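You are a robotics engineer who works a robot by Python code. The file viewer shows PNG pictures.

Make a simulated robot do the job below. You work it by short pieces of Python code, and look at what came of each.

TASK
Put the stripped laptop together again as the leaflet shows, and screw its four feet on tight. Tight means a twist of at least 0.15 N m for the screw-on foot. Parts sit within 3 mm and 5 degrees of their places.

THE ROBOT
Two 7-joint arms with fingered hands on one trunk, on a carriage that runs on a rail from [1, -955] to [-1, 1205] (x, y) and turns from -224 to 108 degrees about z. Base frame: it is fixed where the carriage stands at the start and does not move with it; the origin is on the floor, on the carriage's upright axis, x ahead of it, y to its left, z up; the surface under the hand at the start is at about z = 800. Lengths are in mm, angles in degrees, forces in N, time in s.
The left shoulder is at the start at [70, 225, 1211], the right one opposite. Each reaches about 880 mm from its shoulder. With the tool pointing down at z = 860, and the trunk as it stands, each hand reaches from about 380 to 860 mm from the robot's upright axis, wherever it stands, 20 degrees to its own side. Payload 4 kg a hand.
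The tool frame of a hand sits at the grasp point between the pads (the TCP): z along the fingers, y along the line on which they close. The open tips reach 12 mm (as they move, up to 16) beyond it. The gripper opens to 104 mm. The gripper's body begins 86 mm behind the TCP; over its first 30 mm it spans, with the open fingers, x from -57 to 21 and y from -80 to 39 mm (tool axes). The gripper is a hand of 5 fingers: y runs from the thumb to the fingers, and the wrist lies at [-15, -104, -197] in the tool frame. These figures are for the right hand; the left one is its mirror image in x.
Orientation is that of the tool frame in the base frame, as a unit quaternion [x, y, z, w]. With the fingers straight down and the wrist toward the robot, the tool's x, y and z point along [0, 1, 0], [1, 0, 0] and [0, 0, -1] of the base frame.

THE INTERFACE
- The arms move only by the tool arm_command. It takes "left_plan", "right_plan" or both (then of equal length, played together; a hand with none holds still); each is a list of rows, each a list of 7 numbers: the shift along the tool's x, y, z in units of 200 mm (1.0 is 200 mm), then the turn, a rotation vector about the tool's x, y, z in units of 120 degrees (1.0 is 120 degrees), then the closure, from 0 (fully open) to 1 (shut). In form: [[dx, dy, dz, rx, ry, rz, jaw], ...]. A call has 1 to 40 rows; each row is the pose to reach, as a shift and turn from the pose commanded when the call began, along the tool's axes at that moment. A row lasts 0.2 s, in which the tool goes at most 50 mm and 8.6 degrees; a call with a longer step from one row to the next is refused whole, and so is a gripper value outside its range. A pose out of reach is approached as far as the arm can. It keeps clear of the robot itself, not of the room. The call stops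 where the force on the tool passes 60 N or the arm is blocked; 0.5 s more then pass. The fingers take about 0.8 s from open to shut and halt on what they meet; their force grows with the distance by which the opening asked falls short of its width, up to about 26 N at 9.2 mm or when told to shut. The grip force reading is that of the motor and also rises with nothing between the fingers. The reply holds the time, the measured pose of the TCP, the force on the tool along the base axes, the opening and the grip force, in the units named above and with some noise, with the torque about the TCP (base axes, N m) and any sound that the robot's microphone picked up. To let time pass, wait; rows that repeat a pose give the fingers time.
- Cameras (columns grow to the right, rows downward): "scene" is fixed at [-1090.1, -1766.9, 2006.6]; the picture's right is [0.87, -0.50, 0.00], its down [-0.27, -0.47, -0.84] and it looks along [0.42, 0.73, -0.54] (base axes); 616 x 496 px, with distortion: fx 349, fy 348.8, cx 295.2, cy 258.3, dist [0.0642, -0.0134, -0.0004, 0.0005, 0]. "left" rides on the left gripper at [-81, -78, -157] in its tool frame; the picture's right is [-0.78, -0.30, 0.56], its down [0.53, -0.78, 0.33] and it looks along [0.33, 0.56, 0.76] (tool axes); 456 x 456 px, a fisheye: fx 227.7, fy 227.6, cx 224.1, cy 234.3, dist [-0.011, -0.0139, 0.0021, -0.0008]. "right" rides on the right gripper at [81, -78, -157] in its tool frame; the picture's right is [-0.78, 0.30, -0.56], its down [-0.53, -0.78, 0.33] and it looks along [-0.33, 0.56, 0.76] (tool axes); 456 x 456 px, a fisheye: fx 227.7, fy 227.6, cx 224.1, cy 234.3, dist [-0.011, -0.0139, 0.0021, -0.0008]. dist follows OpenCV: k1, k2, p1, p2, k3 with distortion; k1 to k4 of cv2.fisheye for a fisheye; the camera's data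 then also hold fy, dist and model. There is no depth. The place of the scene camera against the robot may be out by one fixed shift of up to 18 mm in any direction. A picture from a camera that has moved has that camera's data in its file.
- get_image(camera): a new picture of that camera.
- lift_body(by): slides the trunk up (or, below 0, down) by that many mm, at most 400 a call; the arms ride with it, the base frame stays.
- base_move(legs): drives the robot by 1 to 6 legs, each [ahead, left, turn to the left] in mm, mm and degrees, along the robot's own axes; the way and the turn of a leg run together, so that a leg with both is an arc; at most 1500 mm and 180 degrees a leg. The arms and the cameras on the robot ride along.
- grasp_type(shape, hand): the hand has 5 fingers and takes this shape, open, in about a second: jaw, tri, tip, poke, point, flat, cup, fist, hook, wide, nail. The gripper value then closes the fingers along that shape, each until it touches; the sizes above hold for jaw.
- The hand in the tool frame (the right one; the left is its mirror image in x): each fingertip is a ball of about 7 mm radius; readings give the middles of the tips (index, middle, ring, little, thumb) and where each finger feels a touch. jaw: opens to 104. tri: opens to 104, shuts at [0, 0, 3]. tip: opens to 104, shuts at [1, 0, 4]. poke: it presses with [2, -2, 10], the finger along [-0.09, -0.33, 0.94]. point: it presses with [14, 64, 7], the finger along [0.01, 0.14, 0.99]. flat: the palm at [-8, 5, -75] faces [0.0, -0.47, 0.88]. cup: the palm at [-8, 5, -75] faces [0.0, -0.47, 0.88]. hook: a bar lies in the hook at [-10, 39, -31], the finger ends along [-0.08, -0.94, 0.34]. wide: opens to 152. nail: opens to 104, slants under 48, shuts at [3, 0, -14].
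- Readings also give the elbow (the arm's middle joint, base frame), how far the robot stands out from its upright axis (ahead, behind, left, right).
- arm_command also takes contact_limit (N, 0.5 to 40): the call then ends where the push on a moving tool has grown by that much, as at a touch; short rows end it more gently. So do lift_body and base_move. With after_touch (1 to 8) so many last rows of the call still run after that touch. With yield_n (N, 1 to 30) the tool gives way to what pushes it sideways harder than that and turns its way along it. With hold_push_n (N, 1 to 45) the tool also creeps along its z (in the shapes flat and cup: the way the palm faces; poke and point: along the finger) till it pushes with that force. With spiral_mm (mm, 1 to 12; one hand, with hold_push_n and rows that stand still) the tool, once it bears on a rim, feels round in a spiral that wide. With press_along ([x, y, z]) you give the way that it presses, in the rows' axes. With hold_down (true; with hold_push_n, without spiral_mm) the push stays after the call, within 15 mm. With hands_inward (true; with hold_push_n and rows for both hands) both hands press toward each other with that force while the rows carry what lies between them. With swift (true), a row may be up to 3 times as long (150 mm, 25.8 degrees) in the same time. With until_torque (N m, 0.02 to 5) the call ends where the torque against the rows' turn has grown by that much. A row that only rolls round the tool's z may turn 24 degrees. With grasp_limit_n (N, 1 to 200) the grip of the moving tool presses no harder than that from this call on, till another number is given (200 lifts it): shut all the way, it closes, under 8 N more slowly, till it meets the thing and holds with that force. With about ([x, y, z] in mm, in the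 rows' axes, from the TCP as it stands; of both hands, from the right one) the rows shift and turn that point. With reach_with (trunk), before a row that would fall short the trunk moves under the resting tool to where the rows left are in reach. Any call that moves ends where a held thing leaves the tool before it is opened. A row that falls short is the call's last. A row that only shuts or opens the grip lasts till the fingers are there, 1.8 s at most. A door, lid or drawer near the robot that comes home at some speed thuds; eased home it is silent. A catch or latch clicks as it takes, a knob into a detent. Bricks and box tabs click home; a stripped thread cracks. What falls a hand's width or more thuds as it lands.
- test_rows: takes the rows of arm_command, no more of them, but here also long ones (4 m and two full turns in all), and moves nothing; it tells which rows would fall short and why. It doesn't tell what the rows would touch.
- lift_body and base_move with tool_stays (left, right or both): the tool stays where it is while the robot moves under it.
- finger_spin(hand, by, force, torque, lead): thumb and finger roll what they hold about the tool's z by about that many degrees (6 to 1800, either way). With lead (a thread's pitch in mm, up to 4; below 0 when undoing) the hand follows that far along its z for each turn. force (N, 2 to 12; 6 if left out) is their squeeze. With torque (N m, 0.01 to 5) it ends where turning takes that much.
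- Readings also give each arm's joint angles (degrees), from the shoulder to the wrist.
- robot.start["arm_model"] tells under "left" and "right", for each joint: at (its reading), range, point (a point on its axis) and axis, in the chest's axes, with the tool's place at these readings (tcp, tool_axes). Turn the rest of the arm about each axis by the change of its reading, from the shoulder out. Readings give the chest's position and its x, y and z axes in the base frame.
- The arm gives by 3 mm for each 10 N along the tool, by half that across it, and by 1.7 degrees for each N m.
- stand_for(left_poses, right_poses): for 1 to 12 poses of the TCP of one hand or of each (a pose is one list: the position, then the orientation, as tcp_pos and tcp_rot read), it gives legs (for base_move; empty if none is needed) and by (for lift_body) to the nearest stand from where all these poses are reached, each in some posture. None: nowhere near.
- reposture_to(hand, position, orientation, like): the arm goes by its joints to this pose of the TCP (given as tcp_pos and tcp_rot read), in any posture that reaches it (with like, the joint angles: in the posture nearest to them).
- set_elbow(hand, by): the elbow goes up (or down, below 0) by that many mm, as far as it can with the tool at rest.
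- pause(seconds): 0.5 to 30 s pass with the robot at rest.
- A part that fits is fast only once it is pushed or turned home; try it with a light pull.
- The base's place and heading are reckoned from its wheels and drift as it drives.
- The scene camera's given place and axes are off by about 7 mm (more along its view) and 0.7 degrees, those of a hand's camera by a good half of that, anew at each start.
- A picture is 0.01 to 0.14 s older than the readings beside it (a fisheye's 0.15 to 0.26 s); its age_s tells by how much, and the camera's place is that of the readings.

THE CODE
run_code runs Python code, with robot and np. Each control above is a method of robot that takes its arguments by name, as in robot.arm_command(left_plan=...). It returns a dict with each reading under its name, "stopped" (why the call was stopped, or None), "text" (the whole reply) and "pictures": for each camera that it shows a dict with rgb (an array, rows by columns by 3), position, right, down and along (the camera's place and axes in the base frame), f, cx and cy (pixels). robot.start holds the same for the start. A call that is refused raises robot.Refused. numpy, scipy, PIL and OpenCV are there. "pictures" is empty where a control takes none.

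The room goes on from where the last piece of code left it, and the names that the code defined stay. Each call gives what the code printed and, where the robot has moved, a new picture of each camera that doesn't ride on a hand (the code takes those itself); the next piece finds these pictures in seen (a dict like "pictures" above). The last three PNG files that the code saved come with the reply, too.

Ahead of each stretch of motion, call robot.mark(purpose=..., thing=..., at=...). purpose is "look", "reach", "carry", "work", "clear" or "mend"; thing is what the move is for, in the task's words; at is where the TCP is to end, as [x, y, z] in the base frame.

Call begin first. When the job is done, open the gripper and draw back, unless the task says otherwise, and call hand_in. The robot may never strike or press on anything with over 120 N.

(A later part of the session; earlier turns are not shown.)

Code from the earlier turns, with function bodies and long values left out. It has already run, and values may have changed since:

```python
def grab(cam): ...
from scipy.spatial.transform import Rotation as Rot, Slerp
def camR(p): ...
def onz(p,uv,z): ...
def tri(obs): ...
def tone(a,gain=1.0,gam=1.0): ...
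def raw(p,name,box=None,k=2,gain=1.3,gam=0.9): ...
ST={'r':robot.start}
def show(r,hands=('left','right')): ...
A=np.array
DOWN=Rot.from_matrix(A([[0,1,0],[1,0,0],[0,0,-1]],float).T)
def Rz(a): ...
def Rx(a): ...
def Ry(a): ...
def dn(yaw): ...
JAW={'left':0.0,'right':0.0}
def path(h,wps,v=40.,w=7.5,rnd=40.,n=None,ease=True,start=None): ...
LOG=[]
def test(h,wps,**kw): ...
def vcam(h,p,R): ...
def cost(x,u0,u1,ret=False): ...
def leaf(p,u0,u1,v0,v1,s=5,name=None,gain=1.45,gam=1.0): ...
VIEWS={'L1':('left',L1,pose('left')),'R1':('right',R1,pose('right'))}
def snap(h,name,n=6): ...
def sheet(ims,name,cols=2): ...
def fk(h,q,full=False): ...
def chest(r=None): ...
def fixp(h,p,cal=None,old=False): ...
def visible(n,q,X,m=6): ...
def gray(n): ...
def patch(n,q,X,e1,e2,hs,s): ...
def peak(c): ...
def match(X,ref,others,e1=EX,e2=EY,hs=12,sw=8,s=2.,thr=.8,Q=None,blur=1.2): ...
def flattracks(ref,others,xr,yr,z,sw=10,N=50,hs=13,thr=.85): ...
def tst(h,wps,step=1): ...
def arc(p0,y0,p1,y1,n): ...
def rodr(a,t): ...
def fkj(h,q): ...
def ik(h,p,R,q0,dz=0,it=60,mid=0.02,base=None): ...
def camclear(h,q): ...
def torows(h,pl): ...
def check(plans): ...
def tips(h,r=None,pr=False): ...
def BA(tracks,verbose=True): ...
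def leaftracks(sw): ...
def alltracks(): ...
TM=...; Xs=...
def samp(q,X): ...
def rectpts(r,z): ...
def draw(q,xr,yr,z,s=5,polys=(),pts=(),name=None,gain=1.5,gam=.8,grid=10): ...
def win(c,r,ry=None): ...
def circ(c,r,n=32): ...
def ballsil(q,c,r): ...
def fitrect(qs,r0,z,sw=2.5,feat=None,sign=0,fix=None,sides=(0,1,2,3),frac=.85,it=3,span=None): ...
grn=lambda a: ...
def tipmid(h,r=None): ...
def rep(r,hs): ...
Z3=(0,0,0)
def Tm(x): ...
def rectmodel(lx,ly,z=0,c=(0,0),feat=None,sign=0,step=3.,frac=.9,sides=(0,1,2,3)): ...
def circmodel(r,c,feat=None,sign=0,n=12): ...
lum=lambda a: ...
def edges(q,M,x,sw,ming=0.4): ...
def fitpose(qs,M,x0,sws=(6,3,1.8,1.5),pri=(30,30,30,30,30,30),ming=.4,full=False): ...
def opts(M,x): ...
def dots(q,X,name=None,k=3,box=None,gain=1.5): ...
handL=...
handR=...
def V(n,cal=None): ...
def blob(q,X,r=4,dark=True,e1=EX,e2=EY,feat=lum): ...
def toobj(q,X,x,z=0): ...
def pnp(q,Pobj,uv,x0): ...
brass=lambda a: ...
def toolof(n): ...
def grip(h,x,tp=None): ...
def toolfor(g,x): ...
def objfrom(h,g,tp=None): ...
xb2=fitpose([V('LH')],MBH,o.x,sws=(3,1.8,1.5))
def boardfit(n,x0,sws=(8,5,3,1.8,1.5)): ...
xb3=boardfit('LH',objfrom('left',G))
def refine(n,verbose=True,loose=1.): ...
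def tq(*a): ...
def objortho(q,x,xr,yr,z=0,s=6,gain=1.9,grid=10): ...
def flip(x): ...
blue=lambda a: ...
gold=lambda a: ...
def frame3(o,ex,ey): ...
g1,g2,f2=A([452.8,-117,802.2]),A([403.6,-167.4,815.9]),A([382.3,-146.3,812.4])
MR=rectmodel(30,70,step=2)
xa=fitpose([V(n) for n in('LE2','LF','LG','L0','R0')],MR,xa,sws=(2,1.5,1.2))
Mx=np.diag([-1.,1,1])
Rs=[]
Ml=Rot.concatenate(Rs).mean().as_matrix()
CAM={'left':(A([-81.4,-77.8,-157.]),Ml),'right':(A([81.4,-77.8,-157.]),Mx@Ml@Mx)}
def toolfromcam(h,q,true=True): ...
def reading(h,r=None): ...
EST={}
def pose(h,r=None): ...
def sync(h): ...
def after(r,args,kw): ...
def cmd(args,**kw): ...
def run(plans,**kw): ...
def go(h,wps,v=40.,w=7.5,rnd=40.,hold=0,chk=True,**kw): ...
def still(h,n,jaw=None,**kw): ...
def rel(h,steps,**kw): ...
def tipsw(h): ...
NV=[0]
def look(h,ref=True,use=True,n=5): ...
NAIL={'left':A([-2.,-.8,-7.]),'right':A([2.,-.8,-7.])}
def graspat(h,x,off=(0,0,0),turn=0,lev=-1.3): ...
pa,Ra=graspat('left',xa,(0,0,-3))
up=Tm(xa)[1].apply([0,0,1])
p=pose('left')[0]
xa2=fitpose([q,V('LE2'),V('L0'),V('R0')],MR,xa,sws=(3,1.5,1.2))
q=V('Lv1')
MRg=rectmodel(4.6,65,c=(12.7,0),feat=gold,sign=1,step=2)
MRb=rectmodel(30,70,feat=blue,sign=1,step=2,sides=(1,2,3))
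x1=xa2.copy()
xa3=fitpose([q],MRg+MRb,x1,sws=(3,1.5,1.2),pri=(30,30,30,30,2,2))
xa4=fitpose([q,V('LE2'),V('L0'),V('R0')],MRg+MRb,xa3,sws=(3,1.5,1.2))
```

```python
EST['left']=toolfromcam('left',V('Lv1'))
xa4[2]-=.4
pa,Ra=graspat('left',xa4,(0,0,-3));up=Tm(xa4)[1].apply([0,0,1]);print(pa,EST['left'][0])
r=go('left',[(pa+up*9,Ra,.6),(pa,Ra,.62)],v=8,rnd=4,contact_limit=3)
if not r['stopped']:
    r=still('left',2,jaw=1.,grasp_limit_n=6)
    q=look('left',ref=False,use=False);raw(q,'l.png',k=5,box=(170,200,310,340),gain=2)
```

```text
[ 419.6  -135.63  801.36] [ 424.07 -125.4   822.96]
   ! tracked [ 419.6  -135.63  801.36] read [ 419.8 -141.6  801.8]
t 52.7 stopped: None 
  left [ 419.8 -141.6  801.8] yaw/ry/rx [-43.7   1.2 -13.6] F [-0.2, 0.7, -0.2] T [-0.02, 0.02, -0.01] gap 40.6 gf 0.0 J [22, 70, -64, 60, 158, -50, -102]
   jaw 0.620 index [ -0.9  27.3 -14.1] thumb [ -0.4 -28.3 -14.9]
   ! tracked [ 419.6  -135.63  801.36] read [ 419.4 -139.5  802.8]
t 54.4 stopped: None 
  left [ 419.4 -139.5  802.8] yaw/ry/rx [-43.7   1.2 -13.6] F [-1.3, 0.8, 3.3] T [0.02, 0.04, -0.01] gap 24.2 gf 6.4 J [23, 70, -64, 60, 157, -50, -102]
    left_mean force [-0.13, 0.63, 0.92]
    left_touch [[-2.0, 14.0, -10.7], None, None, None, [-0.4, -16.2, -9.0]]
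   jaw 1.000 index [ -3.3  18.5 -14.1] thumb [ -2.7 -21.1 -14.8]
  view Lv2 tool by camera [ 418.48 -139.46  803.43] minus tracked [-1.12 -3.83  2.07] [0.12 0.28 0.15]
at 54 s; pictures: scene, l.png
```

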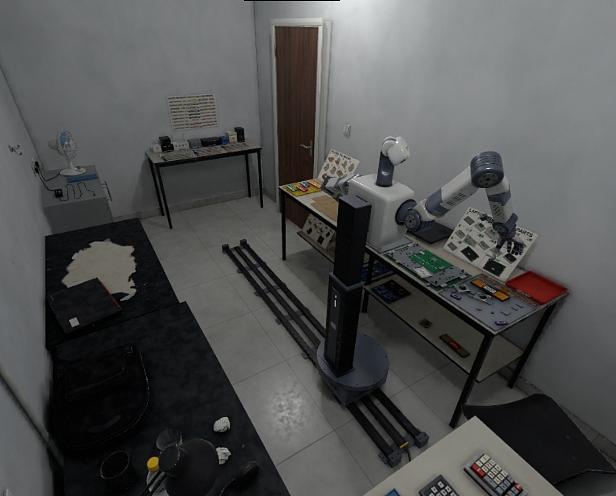

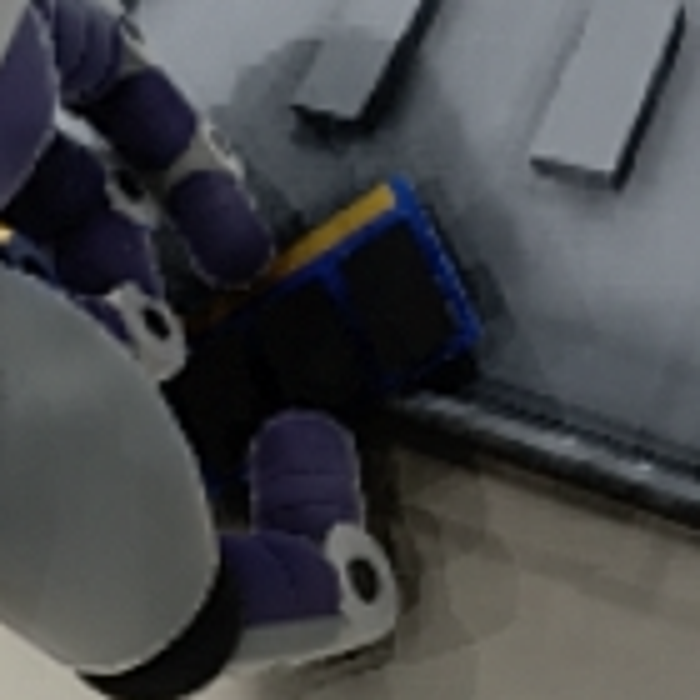

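```python
def handmask(h,extra=True):
    """image mask of the hand incl. the two working fingertips as they now stand"""
    return handL if h=='left' else handR
x1=xa4.copy();x1[:3]+=q['tool'][0]-EST['left'][0]
x1=fitpose([q],MRg+MRb,x1,sws=(4,2,1.2),pri=(30,30,1,30,2,2))
G=grip('left',x1,q['tool']);print('grip',G[0],(G[1]*DOWN.inv()).as_euler('zyx',degrees=True))
BO=A([528.7,-637.9,815.5])
SLOT={'ramL':BO+[-50,50,0],'ramR':BO+[-50,-40,0],'ssd':BO+[-8,52,0],'wifi':BO+[-6,-22,0],'coin':BO+[-6,-62,0]}
pT,RT=toolfor(G,[*(SLOT['ramR']+[0,0,12]),0,0,0]);print(pT,(RT*DOWN.inv()).as_euler('zyx',degrees=True))
robot.mark(purpose='carry',thing='memory module',at=[*map(float,pT-[0,0,10])])
sync('left');p,R=pose('left')
pl=[(p+up*d,R,1.) for d in(3,9,18)]
pl+=path('left',[(p+up*18+[0,-20,45],R),(pT+[-5,90,50],RT),(pT+[0,0,20],RT),(pT,RT)],v=42,rnd=35,start=pl[-1]);pl+=[pl[-1]]*2
check({'left':pl});r=run({'left':pl})
q=look('left')
x2=fitpose([q],MRg+MRb,objfrom('left',G),sws=(4,2,1.2),pri=(30,30,1,30,2,2))
raw(q,'l.png')
draw(q,*win(SLOT['ramR'],40,55),x2[2],s=10,polys=[rectpts((*x2[:2],x2[3],30,70),x2[2]),rectpts((*SLOT['ramR'][:2],0,31,71),818.5)],name='s.png',gain=2,grid=5)
```

```text
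fit [ 418.22 -136.78  813.42  -41.24    0.73  -11.53] n 70 med 0.18 inl 0.93
grip [ -0.17  -0.54 -10.33] [-2.63  1.91  0.99]
[ 479.41 -678.11  817.18] [-2.62 -0.9  -1.95]
t 59.2 stopped: None 
  left [ 477.8 -678.   818.7] yaw/ry/rx [-2.8 -1.2 -2.1] F [-0.8, 0.2, -0.9] T [0.0, 0.01, 0.0] gap 22.8 gf 5.8 J [26, 12, -66, 92, -6, -75, 68]
    left_mean force [0.16, -0.56, -0.34]
    left_touch [[1.3, 14.7, -7.3], None, None, None, [1.2, -14.7, -7.3]]
   jaw 1.000 index [ -2.3  19.3 -13.7] thumb [ -3.2 -20.8 -15.2]
refine Lv3 [ 0.13 -0.05  0.02  0.55  0.39  1.58] n 53 base 15 med 0.28 base med 0.66
  view Lv3 tool by camera [ 477.28 -677.36  816.79] minus tracked [-2.13  0.75 -0.39] [-0.11 -0.22 -0.  ]
fit [ 475.2  -678.09  827.06   -2.57   -0.15    1.64] n 81 med 0.21 inl 0.96
at 59 s; pictures: scene, l.png, s.png
```

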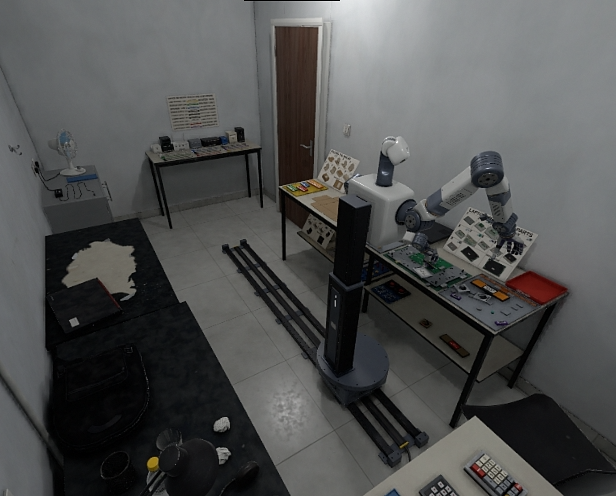

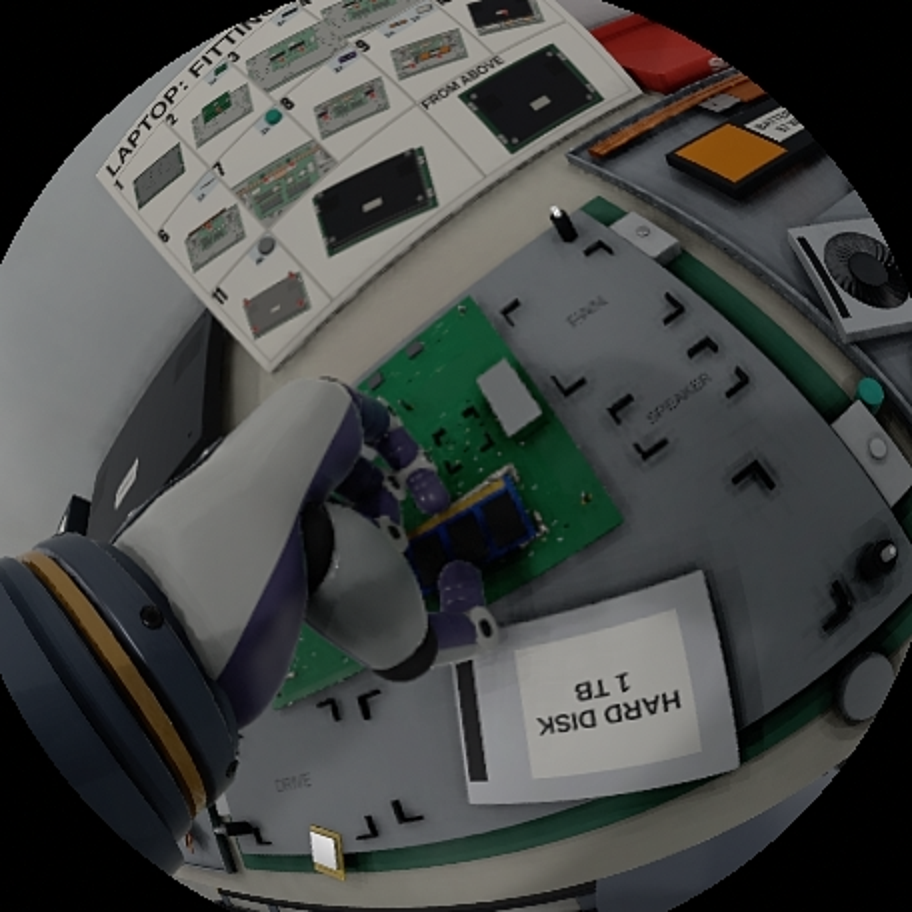

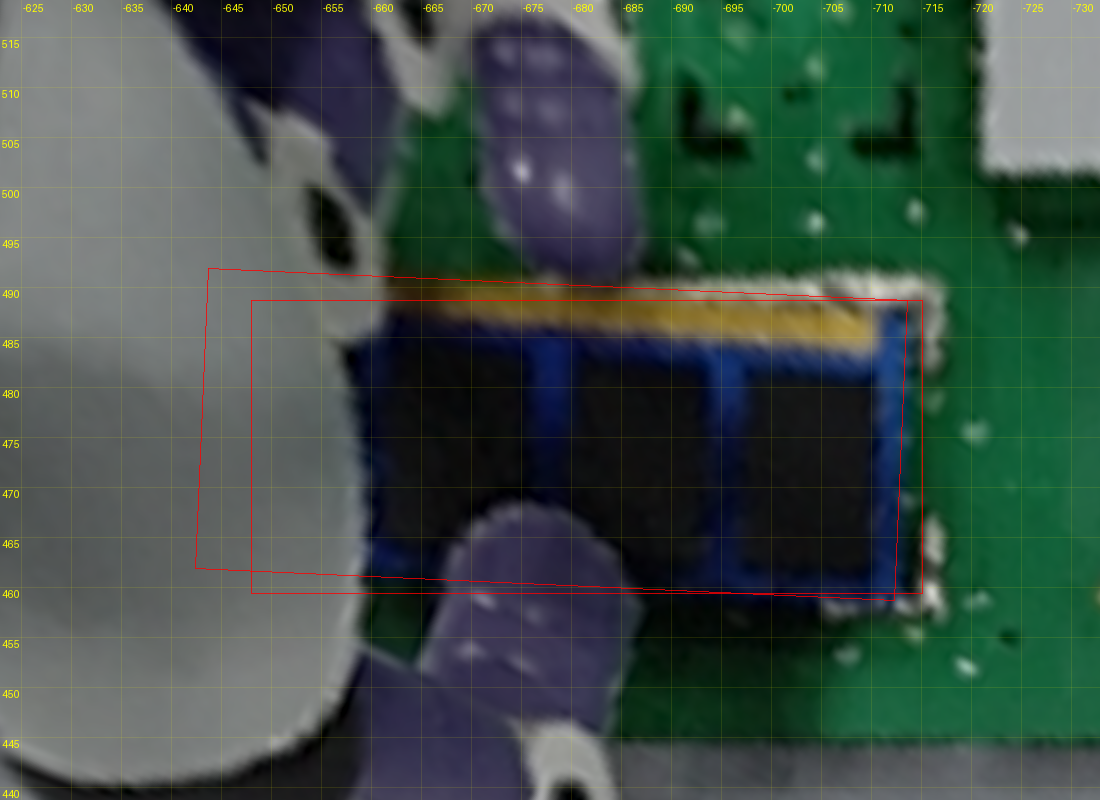

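```python
def atz(q,x,z):
    x=A(x,float).copy();c=q['position'];x[:3]=c+(x[:3]-c)*(z-c[2])/(x[2]-c[2]);return x
def toobjpose(h,G,xt,n=2):
    """rows from the tracked pose to put the held thing at xt"""
    return toolfor(G,xt)
x2=atz(q,x2,q['tool'][0][2]+8.6);x2[4:]=[0,0.8];G=grip('left',x2,q['tool'])
S=SLOT['ramR']
def hover(h,G,S,zs,yaw=-.1,ry=0,rx=0,**kw):
    pl=[(*toolfor(G,[S[0],S[1],z,yaw,ry,rx]),JAW[h]) for z in zs];return run({h:pl},**kw)
r=hover('left',G,S,(823.5,822,821,820,819,818,817),contact_limit=2)
q=look('left');z=q['tool'][0][2]+8.6;print('ram top by hand',z)
x3=fitpose([q],MRg+MRb,objfrom('left',G),sws=(2,1.2),pri=(30,30,.3,30,2,2))
draw(q,*win(S,30,45),818.5,s=13,polys=[rectpts((*x3[:2],x3[3],30,70),x3[2]),rectpts((*S[:2],0,31.2,71.2),818.5)],name='s.png',gain=2.2,grid=5)
```

```text
t 60.3 stopped: stopped in row 3 (left hand): the held thing left the tool; the commanded pose is now the measured one 
  left [ 479.9 -677.3  814.7] yaw/ry/rx [-0.4 -1.6 -2.8] F [-0.9, 0.3, 1.6] T [-0.01, -0.03, 0.04] gap 8.0 gf 0.1 J [26, 11, -66, 91, -7, -75, 70]
    left_touch [None, None, None, None, [-0.6, -9.5, -7.2]]
   jaw 1.000 index [ -2.9   9.4 -12.8] thumb [ -2.5 -13.5 -15.1]
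refine Lv4 [0.01 0.01 0.08 0.98 0.99 0.08] n 51 base 15 med 0.28 base med 0.73
  view Lv4 tool by camera [ 479.87 -677.18  813.58] minus tracked [-0.53 -0.06 -1.04] [-0.03  0.06  0.03]
ram top by hand 822.1812043380054
fit [ 476.95 -678.62  822.2     0.15   -1.5     0.57] n 79 med 0.13 inl 0.95
at 60 s; pictures: scene, s.png
```

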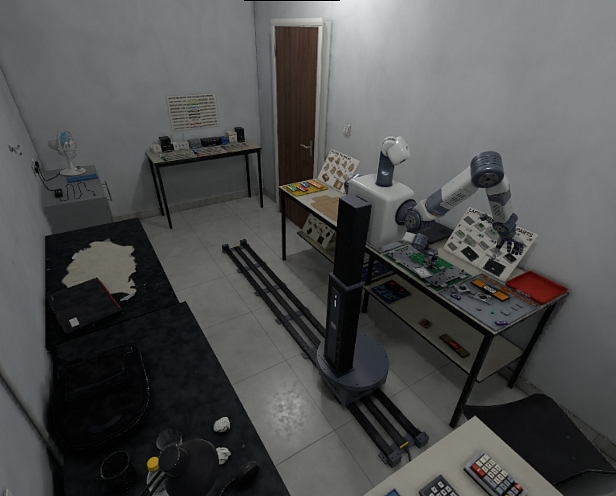

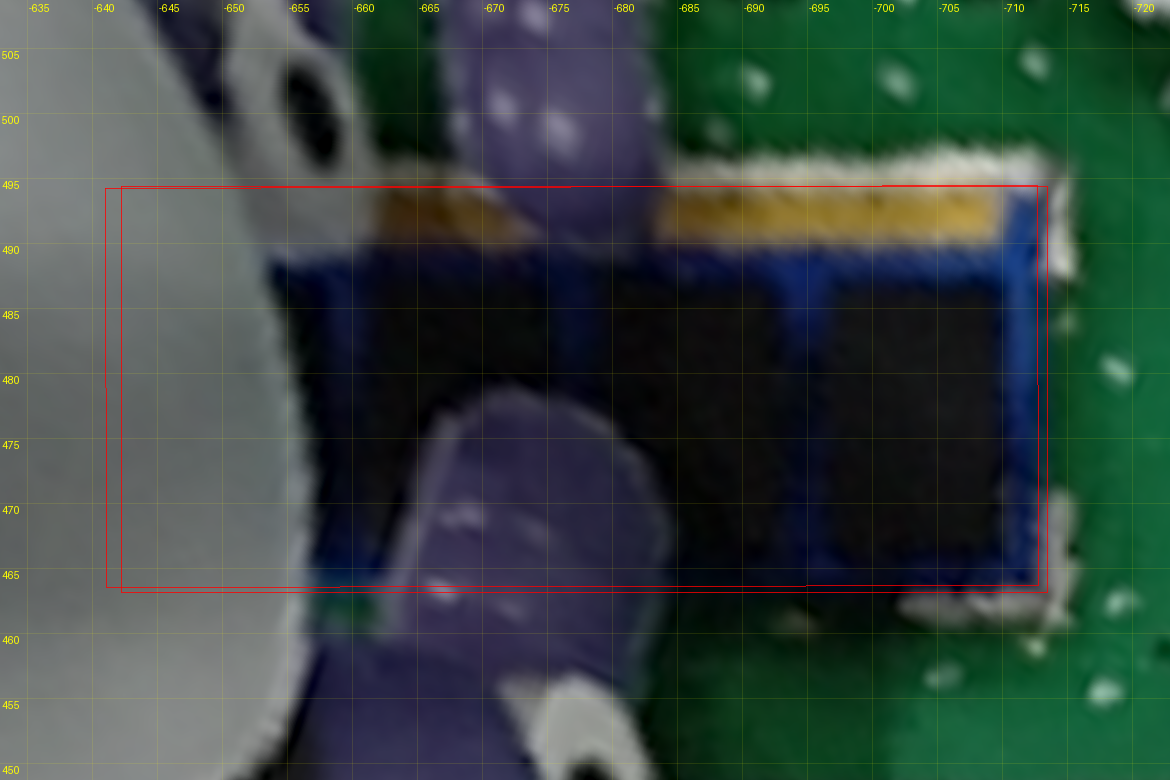

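```python
q4=q
p,R=pose('left')
robot.mark(purpose='clear',thing='memory module',at=[500,-625,850])
r=go('left',[(p+[0,0,16],R,.85),([505,-625,848],dn(-15),.7)],v=30,rnd=10,hold=2)
q5=look('left')
for qs in([q4],[q5],[q4,q5]): x3=fitpose(qs,MRg+MRb,[478.7,-677.9,819,0,0,0],sws=(2.5,1.2),pri=(30,30,30,30,5,5))
draw(q5,*win(S,30,50),818.5,s=13,polys=[rectpts((*S[:2],0,31.2,71.2),818.5)],name='s.png',gain=2.2,grid=5)
```

```text
t 61.9 stopped: None 
  left [ 505.9 -623.2  849.7] yaw/ry/rx [-14.8   0.    0.3] F [0.5, -0.4, -0.6] T [-0.04, 0.0, 0.02] gap 30.7 gf 0.1 J [31, 22, -64, 98, 9, -70, 52]
    left_mean force [-0.12, -0.37, -0.07]
   jaw 0.700 index [ -1.6  23.4 -13.4] thumb [ -1.7 -23.6 -14.5]
refine Lv5 [-0.07  0.02  0.04 -0.09 -0.12 -0.65] n 58 base 14 med 0.26 base med 0.33
  view Lv5 tool by camera [ 506.12 -623.71  848.33] minus tracked [1.12 1.29 0.33] [0.18 0.02 0.16]
fit [ 473.11 -680.05  829.11    1.37    3.52    2.6 ] n 79 med 0.22 inl 0.94
fit [ 478.24 -677.72  820.2     0.16   -2.38    0.8 ] n 121 med 0.15 inl 0.98
fit [ 478.6  -677.9   819.      0.27   -3.23    1.36] n 204 med 0.23 inl 0.93
at 62 s; pictures: scene, s.png
```

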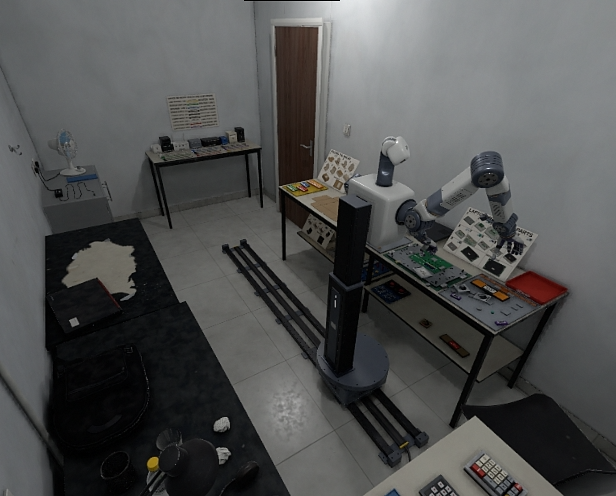

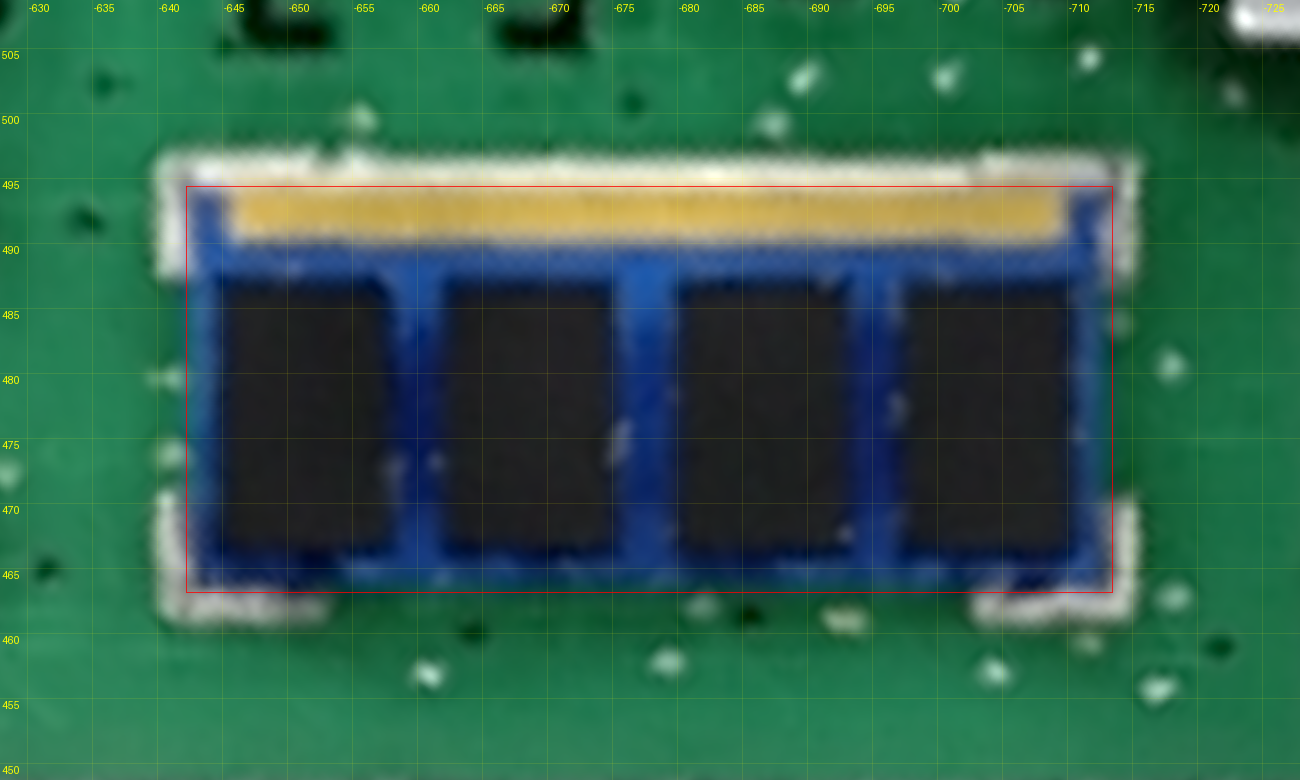

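```python
robot.mark(purpose='work',thing='memory module',at=[480,-678,812])
Rp=Ry(-3)*dn(-10);c=A([479.5,-677.9,0])-Rp.apply([-3,0,0])
r=go('left',[([c[0]+2,c[1]+6,828],Rp,.95),([c[0],c[1],818],Rp,.97)],v=30,rnd=8)
r=rel('left',[((0,0,-z),Z3,None) for z in(2,3.5,5,6.5,8,9.5,11,12.5)],contact_limit=9)
q6=look('left');print(tipsw('left')[[0,4]])
x3=fitpose([q6],MRg+MRb,[478.7,-677.9,818,0,0,0],sws=(2.5,1.2),pri=(30,30,.3,30,1,1))
sheet([draw(k,*win(S,25,45),818.5,s=13,polys=[rectpts((*S[:2],0,31.2,71.2),818.5)],gain=2.2,grid=5) for k in(q4,q6)],'s.png',cols=1)
```

```text
t 63.2 stopped: None 
  left [ 478.7 -676.9  820.3] yaw/ry/rx [-10.1  -3.3  -0.1] F [-0.2, 0.9, -0.1] T [-0.03, 0.0, 0.01] gap 6.8 gf 0.1 J [27, 13, -68, 93, -5, -71, 62]
   jaw 0.970 index [ -3.2   9.1 -12.6] thumb [ -1.7 -12.4 -14.9]
t 65.3 stopped: stopped in row 8 (left hand): the force on the tool changed by as much as was asked; the commanded pose now lies on the row's line, as far along as the tool got ['heard: snap']
  left [ 479.8 -677.7  813.2] yaw/ry/rx [-10.1  -3.3  -0.1] F [1.4, -0.9, 2.0] T [-0.01, 0.01, 0.01] gap 3.6 gf 0.0 J [27, 13, -68, 92, -6, -70, 62]
    left_touch [[-7.1, 3.8, -7.4], None, None, None, [-1.4, -10.2, -6.1]]
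   jaw 0.970 index [ -3.6   9.2 -13. ] thumb [ -2.1  -8.8 -15. ]
refine Lv6 [ 0.06 -0.01  0.03 -0.42 -0.17  0.18] n 60 base 16 med 0.33 base med 0.59
  view Lv6 tool by camera [ 479.77 -676.7   812.6 ] minus tracked [ 0.09  0.65 -0.25] [-0.04  0.1   0.02]
[[ 487.46 -681.84  826.05]
 [ 469.92 -677.19  827.08]]
fit [ 478.48 -677.97  818.05   -0.36   -0.81    0.1 ] n 79 med 0.20 inl 0.96
at 65 s; pictures: scene, s.png
```

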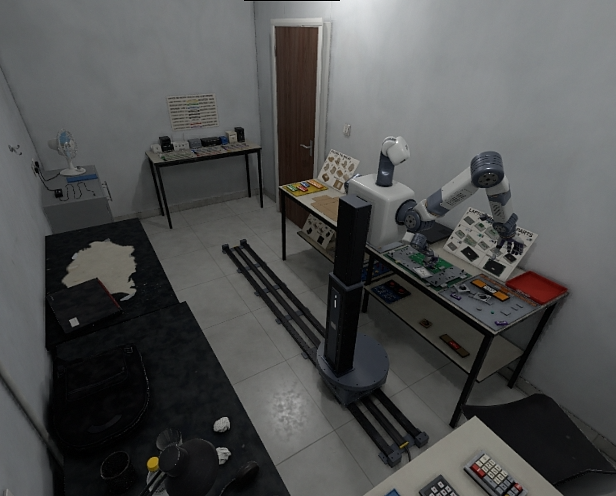

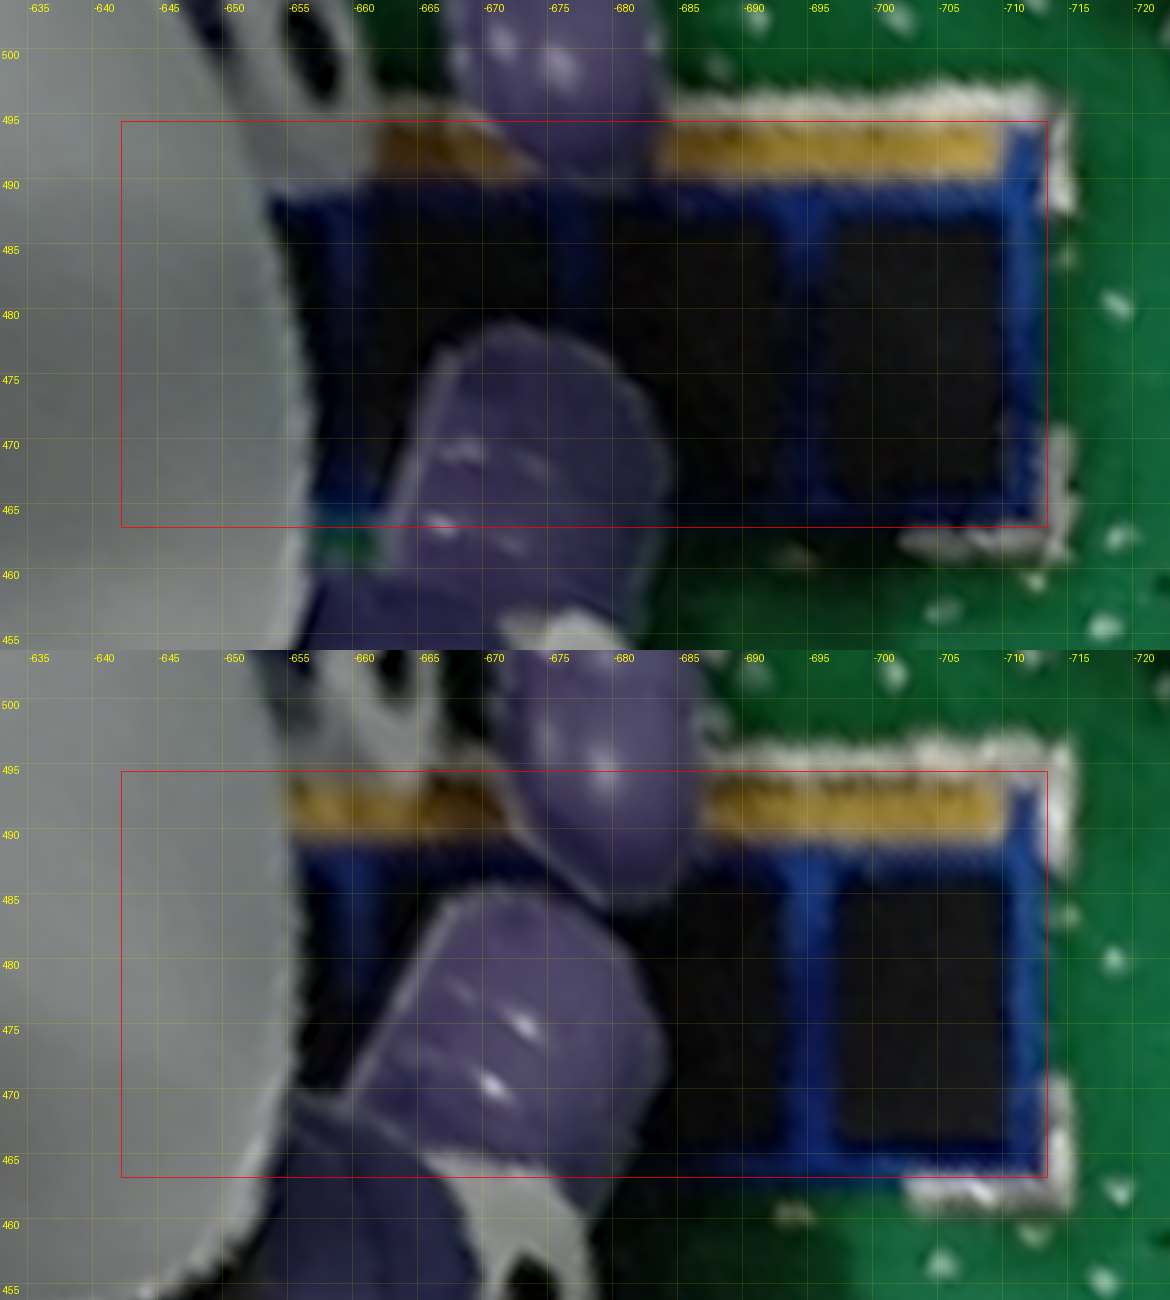

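```python
g1,g2=A([467.8,-127.1,807.3]),A([527,-162.6,817.9]);ey=g2-g1;ex=A([-.5,-.85,.25])
xb=frame3(g1,ex,ey);xb=frame3((g1+g2)/2-15*Tm(xb)[1].apply([1,0,0]),ex,ey);print(xb)
xb=fitpose([V('LE2'),V('L0'),V('R0')],MRg+MRb,xb,sws=(3,2,1.5,1.2))
sheet([draw(objortho(V(n),xb,0,0),(-22,22),(-42,42),0,s=7,gain=2,polys=[rectpts((0,0,0,30,70),0)],grid=5) for n in('LE2','L0','R0')],'r.png',cols=3)
pa,Ra=graspat('left',xb,(0,0,-3));up=Tm(xb)[1].apply([0,0,1]);print(pa,up)
robot.mark(purpose='reach',thing='second memory module',at=[*map(float,pa)])
p,R=pose('left')
r=go('left',[(p+[0,5,50],R,.9),([500,-240,885],dn(-100),.6),(pa+up*50,Ra,.6),(pa+up*16,Ra,.6)],v=45,w=8,hold=2)
q=look('left',ref=False)
xb2=fitpose([q],MRg+MRb,xb,sws=(4,2,1.2),pri=(30,30,1.5,30,2,2))
xb3=fitpose([q,V('LE2'),V('L0'),V('R0')],MRg+MRb,xb2,sws=(2,1.2))
raw(q,'l.png')
draw(objortho(q,xb3,0,0),(-45,45),(-50,50),0,s=9,gain=2,polys=[rectpts((0,0,0,30,70),0)],grid=5,name='s.png')
```

```text
[ 504.77 -132.32  808.91 -119.44   -0.11  -16.45]
fit [ 505.1  -132.1   809.46 -121.16   -0.46  -13.78] n 318 med 0.13 inl 1.00
[ 506.4  -136.28  800.22] [-0.01  0.24  0.97]
Traceback (most recent call last):
  File "code57", line 9, in <module>
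    r=go('left',[(p+[0,5,50],R,.9),([500,-240,885],dn(-100),.6),(pa+up*50,Ra,.6),(pa+up*16,Ra,.6)],v=45,w=8,hold=2)
  File "code50", line 38, in go
    if chk: check({h:pl[-40:]} if len(pl)<=40 else {h:pl[1::2]+pl[-1:]})
            ~~~~~^^^^^^^^^^^^^^^^^^^^^^^^^^^^^^^^^^^^^^^^^^^^^^^^^^^^^^^
  File "code23", line 6, in check
    if bad: raise RuntimeError(' '.join(bad))
            ^^^^^^^^^^^^^^^^^^^^^^^^^^^^^^^^^
RuntimeError: left hand would fall short: row 16, 17, 18, 19, 20 (row 16: the arm is stretched; short by 32.0 mm and 7.0 degrees; the last pose is in reach with the trunk moved by -200.0 mm; with reach_with the robot looks for a place from which the rows are in reach)
at 65 s; pictures: scene, r.png
```

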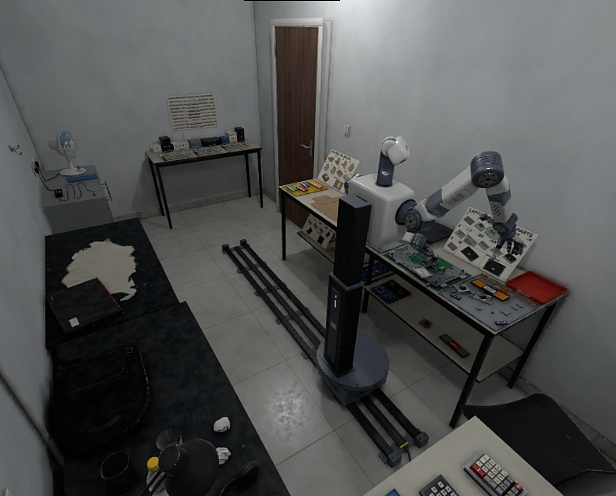

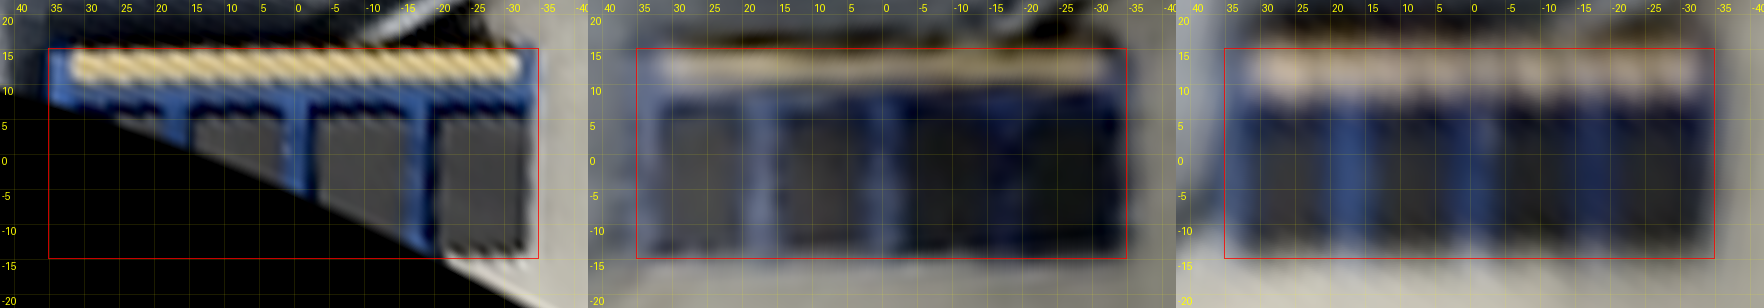

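```python
def lift(by,**kw):
    r=robot.lift_body(by=by,**kw);ST['r']=r;LOG.append(r['text']);rep(r,['left','right']);sync('left');sync('right');return r
p,R=pose('left')
r=go('left',[(p+[0,5,50],R,.9),([490,-260,1062],dn(-100),.6)],v=45,w=8)
r=lift(-180)
r=go('left',[(pa+up*50,Ra,.6),(pa+up*16,Ra,.6)],v=40,w=8,hold=2)
q=look('left',ref=False)
xb2=fitpose([q],MRg+MRb,xb,sws=(4,2,1.2),pri=(30,30,1.5,30,2,2))
xb3=fitpose([q,V('LE2'),V('L0'),V('R0')],MRg+MRb,xb2,sws=(2,1.2))
raw(q,'l.png')
draw(objortho(q,xb3,0,0),(-45,45),(-50,50),0,s=9,gain=2,polys=[rectpts((0,0,0,30,70),0)],grid=5,name='s.png')
```

```text
! tracked [ 490. -260. 1062.] read [ 490.3 -263.1 1063.9]
t 68.6 stopped: None 
  left [ 490.3 -263.1 1063.9] yaw/ry/rx [-100.3    0.    -0.2] F [-0.3, -0.6, 0.2] T [0.01, -0.04, 0.0] gap 40.6 gf 0.1 J [57, 68, -54, 85, 115, -91, -85]
   jaw 0.600 index [ -2.6  27.6 -12.8] thumb [ -1.5 -27.9 -14.9]
t 71.3 stopped: None 
  left [ 490.5 -262.8  885. ] yaw/ry/rx [-100.2    0.    -0.1] F [-0.1, -0.2, -0.1] T [0.01, -0.01, 0.02] gap 40.6 gf 0.0 J [57, 68, -54, 85, 115, -90, -85]
  right [  405.2 -1068.5   962.2] yaw/ry/rx [-1.3  0.2  0. ] F [-0.7, -0.2, 0.1] T [0.04, -0.01, 0.02] gap 103.4 gf 0.0 J [-4, 145, -33, 128, 32, 0, 102]
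t 73.5 stopped: None 
  left [ 503.8 -133.4  814.9] yaw/ry/rx [-121.1    0.1  -14.5] F [-0.4, -0.7, -0.1] T [-0.01, -0.01, 0.01] gap 40.6 gf 0.1 J [74, 49, -93, 20, 132, -115, -150]
    left_mean force [0.36, -0.07, -0.05]
   jaw 0.600 index [ -2.6  27.6 -12.8] thumb [ -1.5 -27.9 -14.9]
  view Lv7 tool by camera [ 504.36 -133.36  814.39] minus tracked [-1.9  -0.9  -1.36] [0.39 0.05 0.22]
fit [ 503.03 -131.6   810.53 -121.87    1.48  -15.75] n 101 med 0.17 inl 0.98
fit [ 503.66 -132.14  810.38 -121.44    0.12  -16.27] n 408 med 0.13 inl 0.98
at 74 s; pictures: scene, l.png, s.png
```

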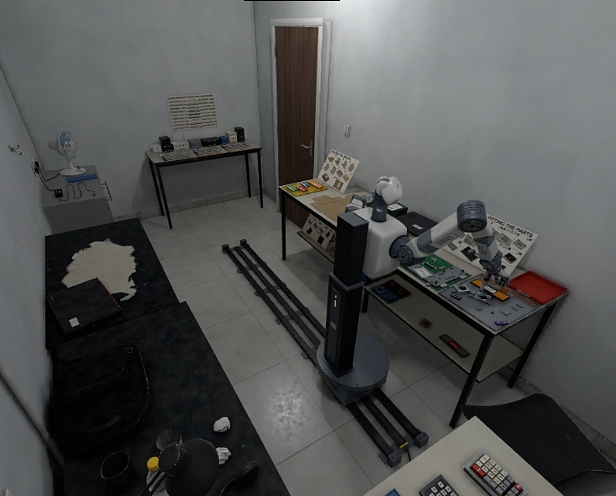

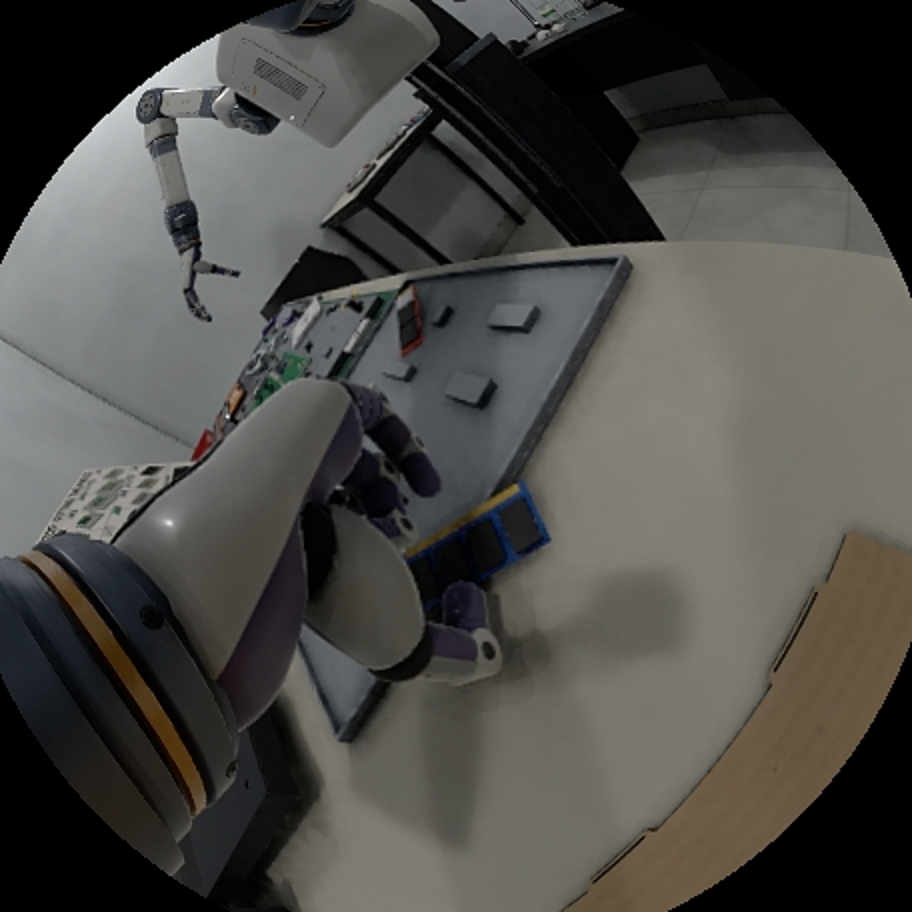

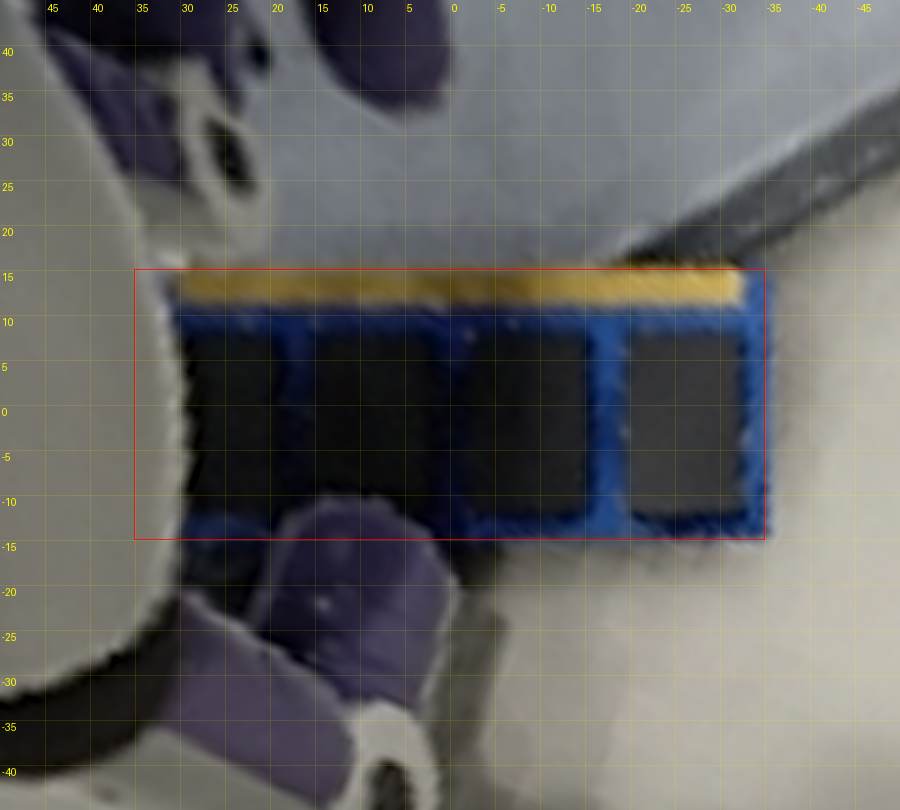

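```python
xb3=(xb2+xb3)/2
pa,Ra=graspat('left',xb3,(0,0,-4));up=Tm(xb3)[1].apply([0,0,1]);Ra=pose('left')[1];print(pa)
r=go('left',[(pa+up*7,Ra,.6),(pa,Ra,.62)],v=8,rnd=4,contact_limit=2.5)
r=still('left',1,jaw=1.,grasp_limit_n=5)
q=look('left',ref=False,use=False);raw(q,'l.png',k=5,box=(170,200,310,340),gain=2)
x1=xb3.copy()
x1=fitpose([q],MRg+MRb,x1,sws=(4,2,1.2),pri=(30,30,1,30,2,2))
G=grip('left',x1,q['tool']);print('grip',G[0],(G[1]*DOWN.inv()).as_euler('zyx',degrees=True))
```

```text
[ 504.39 -136.7   800.4 ]
t 74.8 stopped: None 
  left [ 504.7 -136.6  801.3] yaw/ry/rx [-121.1    0.1  -14.5] F [-0.3, -0.5, -0.1] T [-0.03, 0.01, 0.03] gap 39.9 gf 0.1 J [72, 46, -93, 16, 131, -115, -152]
   jaw 0.620 index [ -2.   26.3 -13. ] thumb [ -1.5 -27.9 -14.9]
t 76.1 stopped: None 
  left [ 504.9 -136.7  801.8] yaw/ry/rx [-121.     0.1  -14.6] F [1.1, -0.3, 0.5] T [0.02, 0.03, 0.0] gap 23.1 gf 3.4 J [72, 46, -93, 16, 131, -115, -152]
    left_mean force [0.19, -0.11, 0.22]
    left_touch [[-3.0, 13.6, -10.2], None, None, None, [0.3, -16.0, -8.8]]
   jaw 1.000 index [ -2.3  18.1 -13.1] thumb [ -2.  -21.9 -15. ]
  view Lv8 tool by camera [ 506.37 -135.06  799.52] minus tracked [ 1.98  1.63 -0.88] [ 0.11  0.02 -0.06]
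fit [ 505.81 -127.45  810.47 -121.69    0.49  -15.09] n 87 med 0.22 inl 0.94
grip [ -2.93  -3.67 -12.5 ] [ 0.7   0.14 -0.72]
at 76 s; pictures: scene, l.png
```

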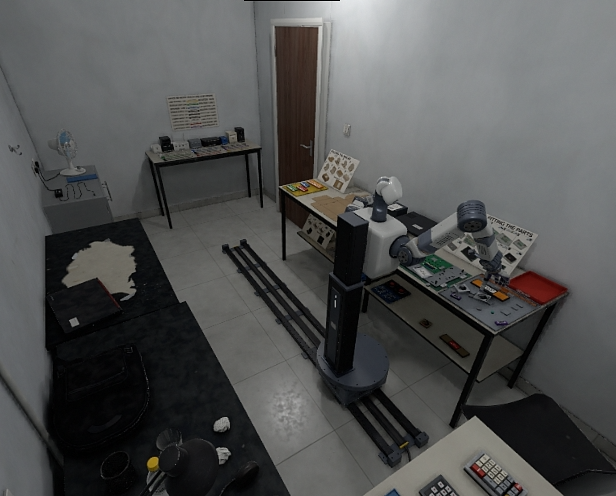

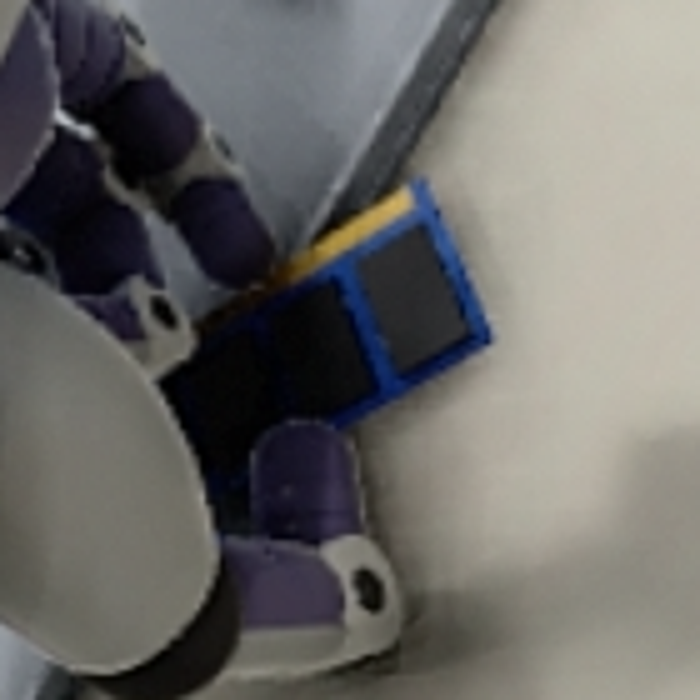

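```python
def depthfix(h,q,x,dy=0):
    """slide the fit along the line of sight till its middle is midway between the two tips"""
    p,R=q['tool'];c=R.inv().apply(q['position']-p);o=R.inv().apply(x[:3]-p);ym=tipmid(h)[1]+dy
    o=c+(o-c)*(ym-c[1])/(o[1]-c[1]);return np.r_[p+R.apply(o),x[3:]],o
x1,o=depthfix('left',q,x1);print(o);G=grip('left',x1,q['tool'])
S=SLOT['ramL']
pT,RT=toolfor(G,[S[0],S[1],826,-.1,0,0]);print(pT)
robot.mark(purpose='carry',thing='second memory module',at=[*map(float,pT-[0,0,6])])
p,R=pose('left')
pl=[(p+up*d+[-d*.15,-d*.2,0],R,1.) for d in(3,9,18)]
pl+=path('left',[(p+up*18+[-12,-50,42],Rz(12)*R),(pT+[-3,70,45],Rz(-12)*RT),(pT+[0,0,18],RT),(pT,RT)],v=45,w=8.2,rnd=35,start=pl[-1]);pl+=[pl[-1]]*2
check({'left':pl});r=run({'left':pl})
q=look('left')
x2=fitpose([q],MRg+MRb,objfrom('left',G),sws=(4,2,1.2),pri=(30,30,1,30,2,2))
x2,o=depthfix('left',q,x2);print(x2,o)
draw(q,*win(S,30,50),818.5,s=12,polys=[rectpts((*x2[:2],x2[3],30,70),x2[2]),rectpts((*S[:2],0,31.2,71.2),818.5)],name='s.png',gain=2,grid=5)
```

```text
[-1.13 -1.9  -9.06]
[ 480.47 -586.77  816.92]
t 81.5 stopped: stopped in row 23 (left hand): the held thing left the tool; the commanded pose is now the measured one 
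  left [ 479.3 -586.2  818.9] yaw/ry/rx [ 0.6  0.6 -0.2] F [0.4, -0.1, 0.6] T [0.02, 0.0, 0.0] gap 6.9 gf 0.1 J [78, 31, -99, 121, 37, -85, 97]
    left_mean force [-0.11, -0.2, -0.44]
   jaw 1.000 index [ -4.2   7.3 -13.7] thumb [ -2.5 -14.2 -15. ]
refine Lv9 [-0.08  0.    0.09  0.32  1.28  0.9 ] n 31 base 9 med 0.33 base med 0.34
  view Lv9 tool by camera [ 478.98 -585.06  817.4 ] minus tracked [-0.34  0.85 -1.37] [-0.11 -0.04 -0.03]
fit [ 475.22 -589.4   826.32    0.33    1.01    0.48] n 75 med 0.18 inl 0.88
[ 475.66 -588.96  825.42    0.33    1.01    0.48] [-3.91 -3.45 -7.96]
at 82 s; pictures: scene, s.png
```

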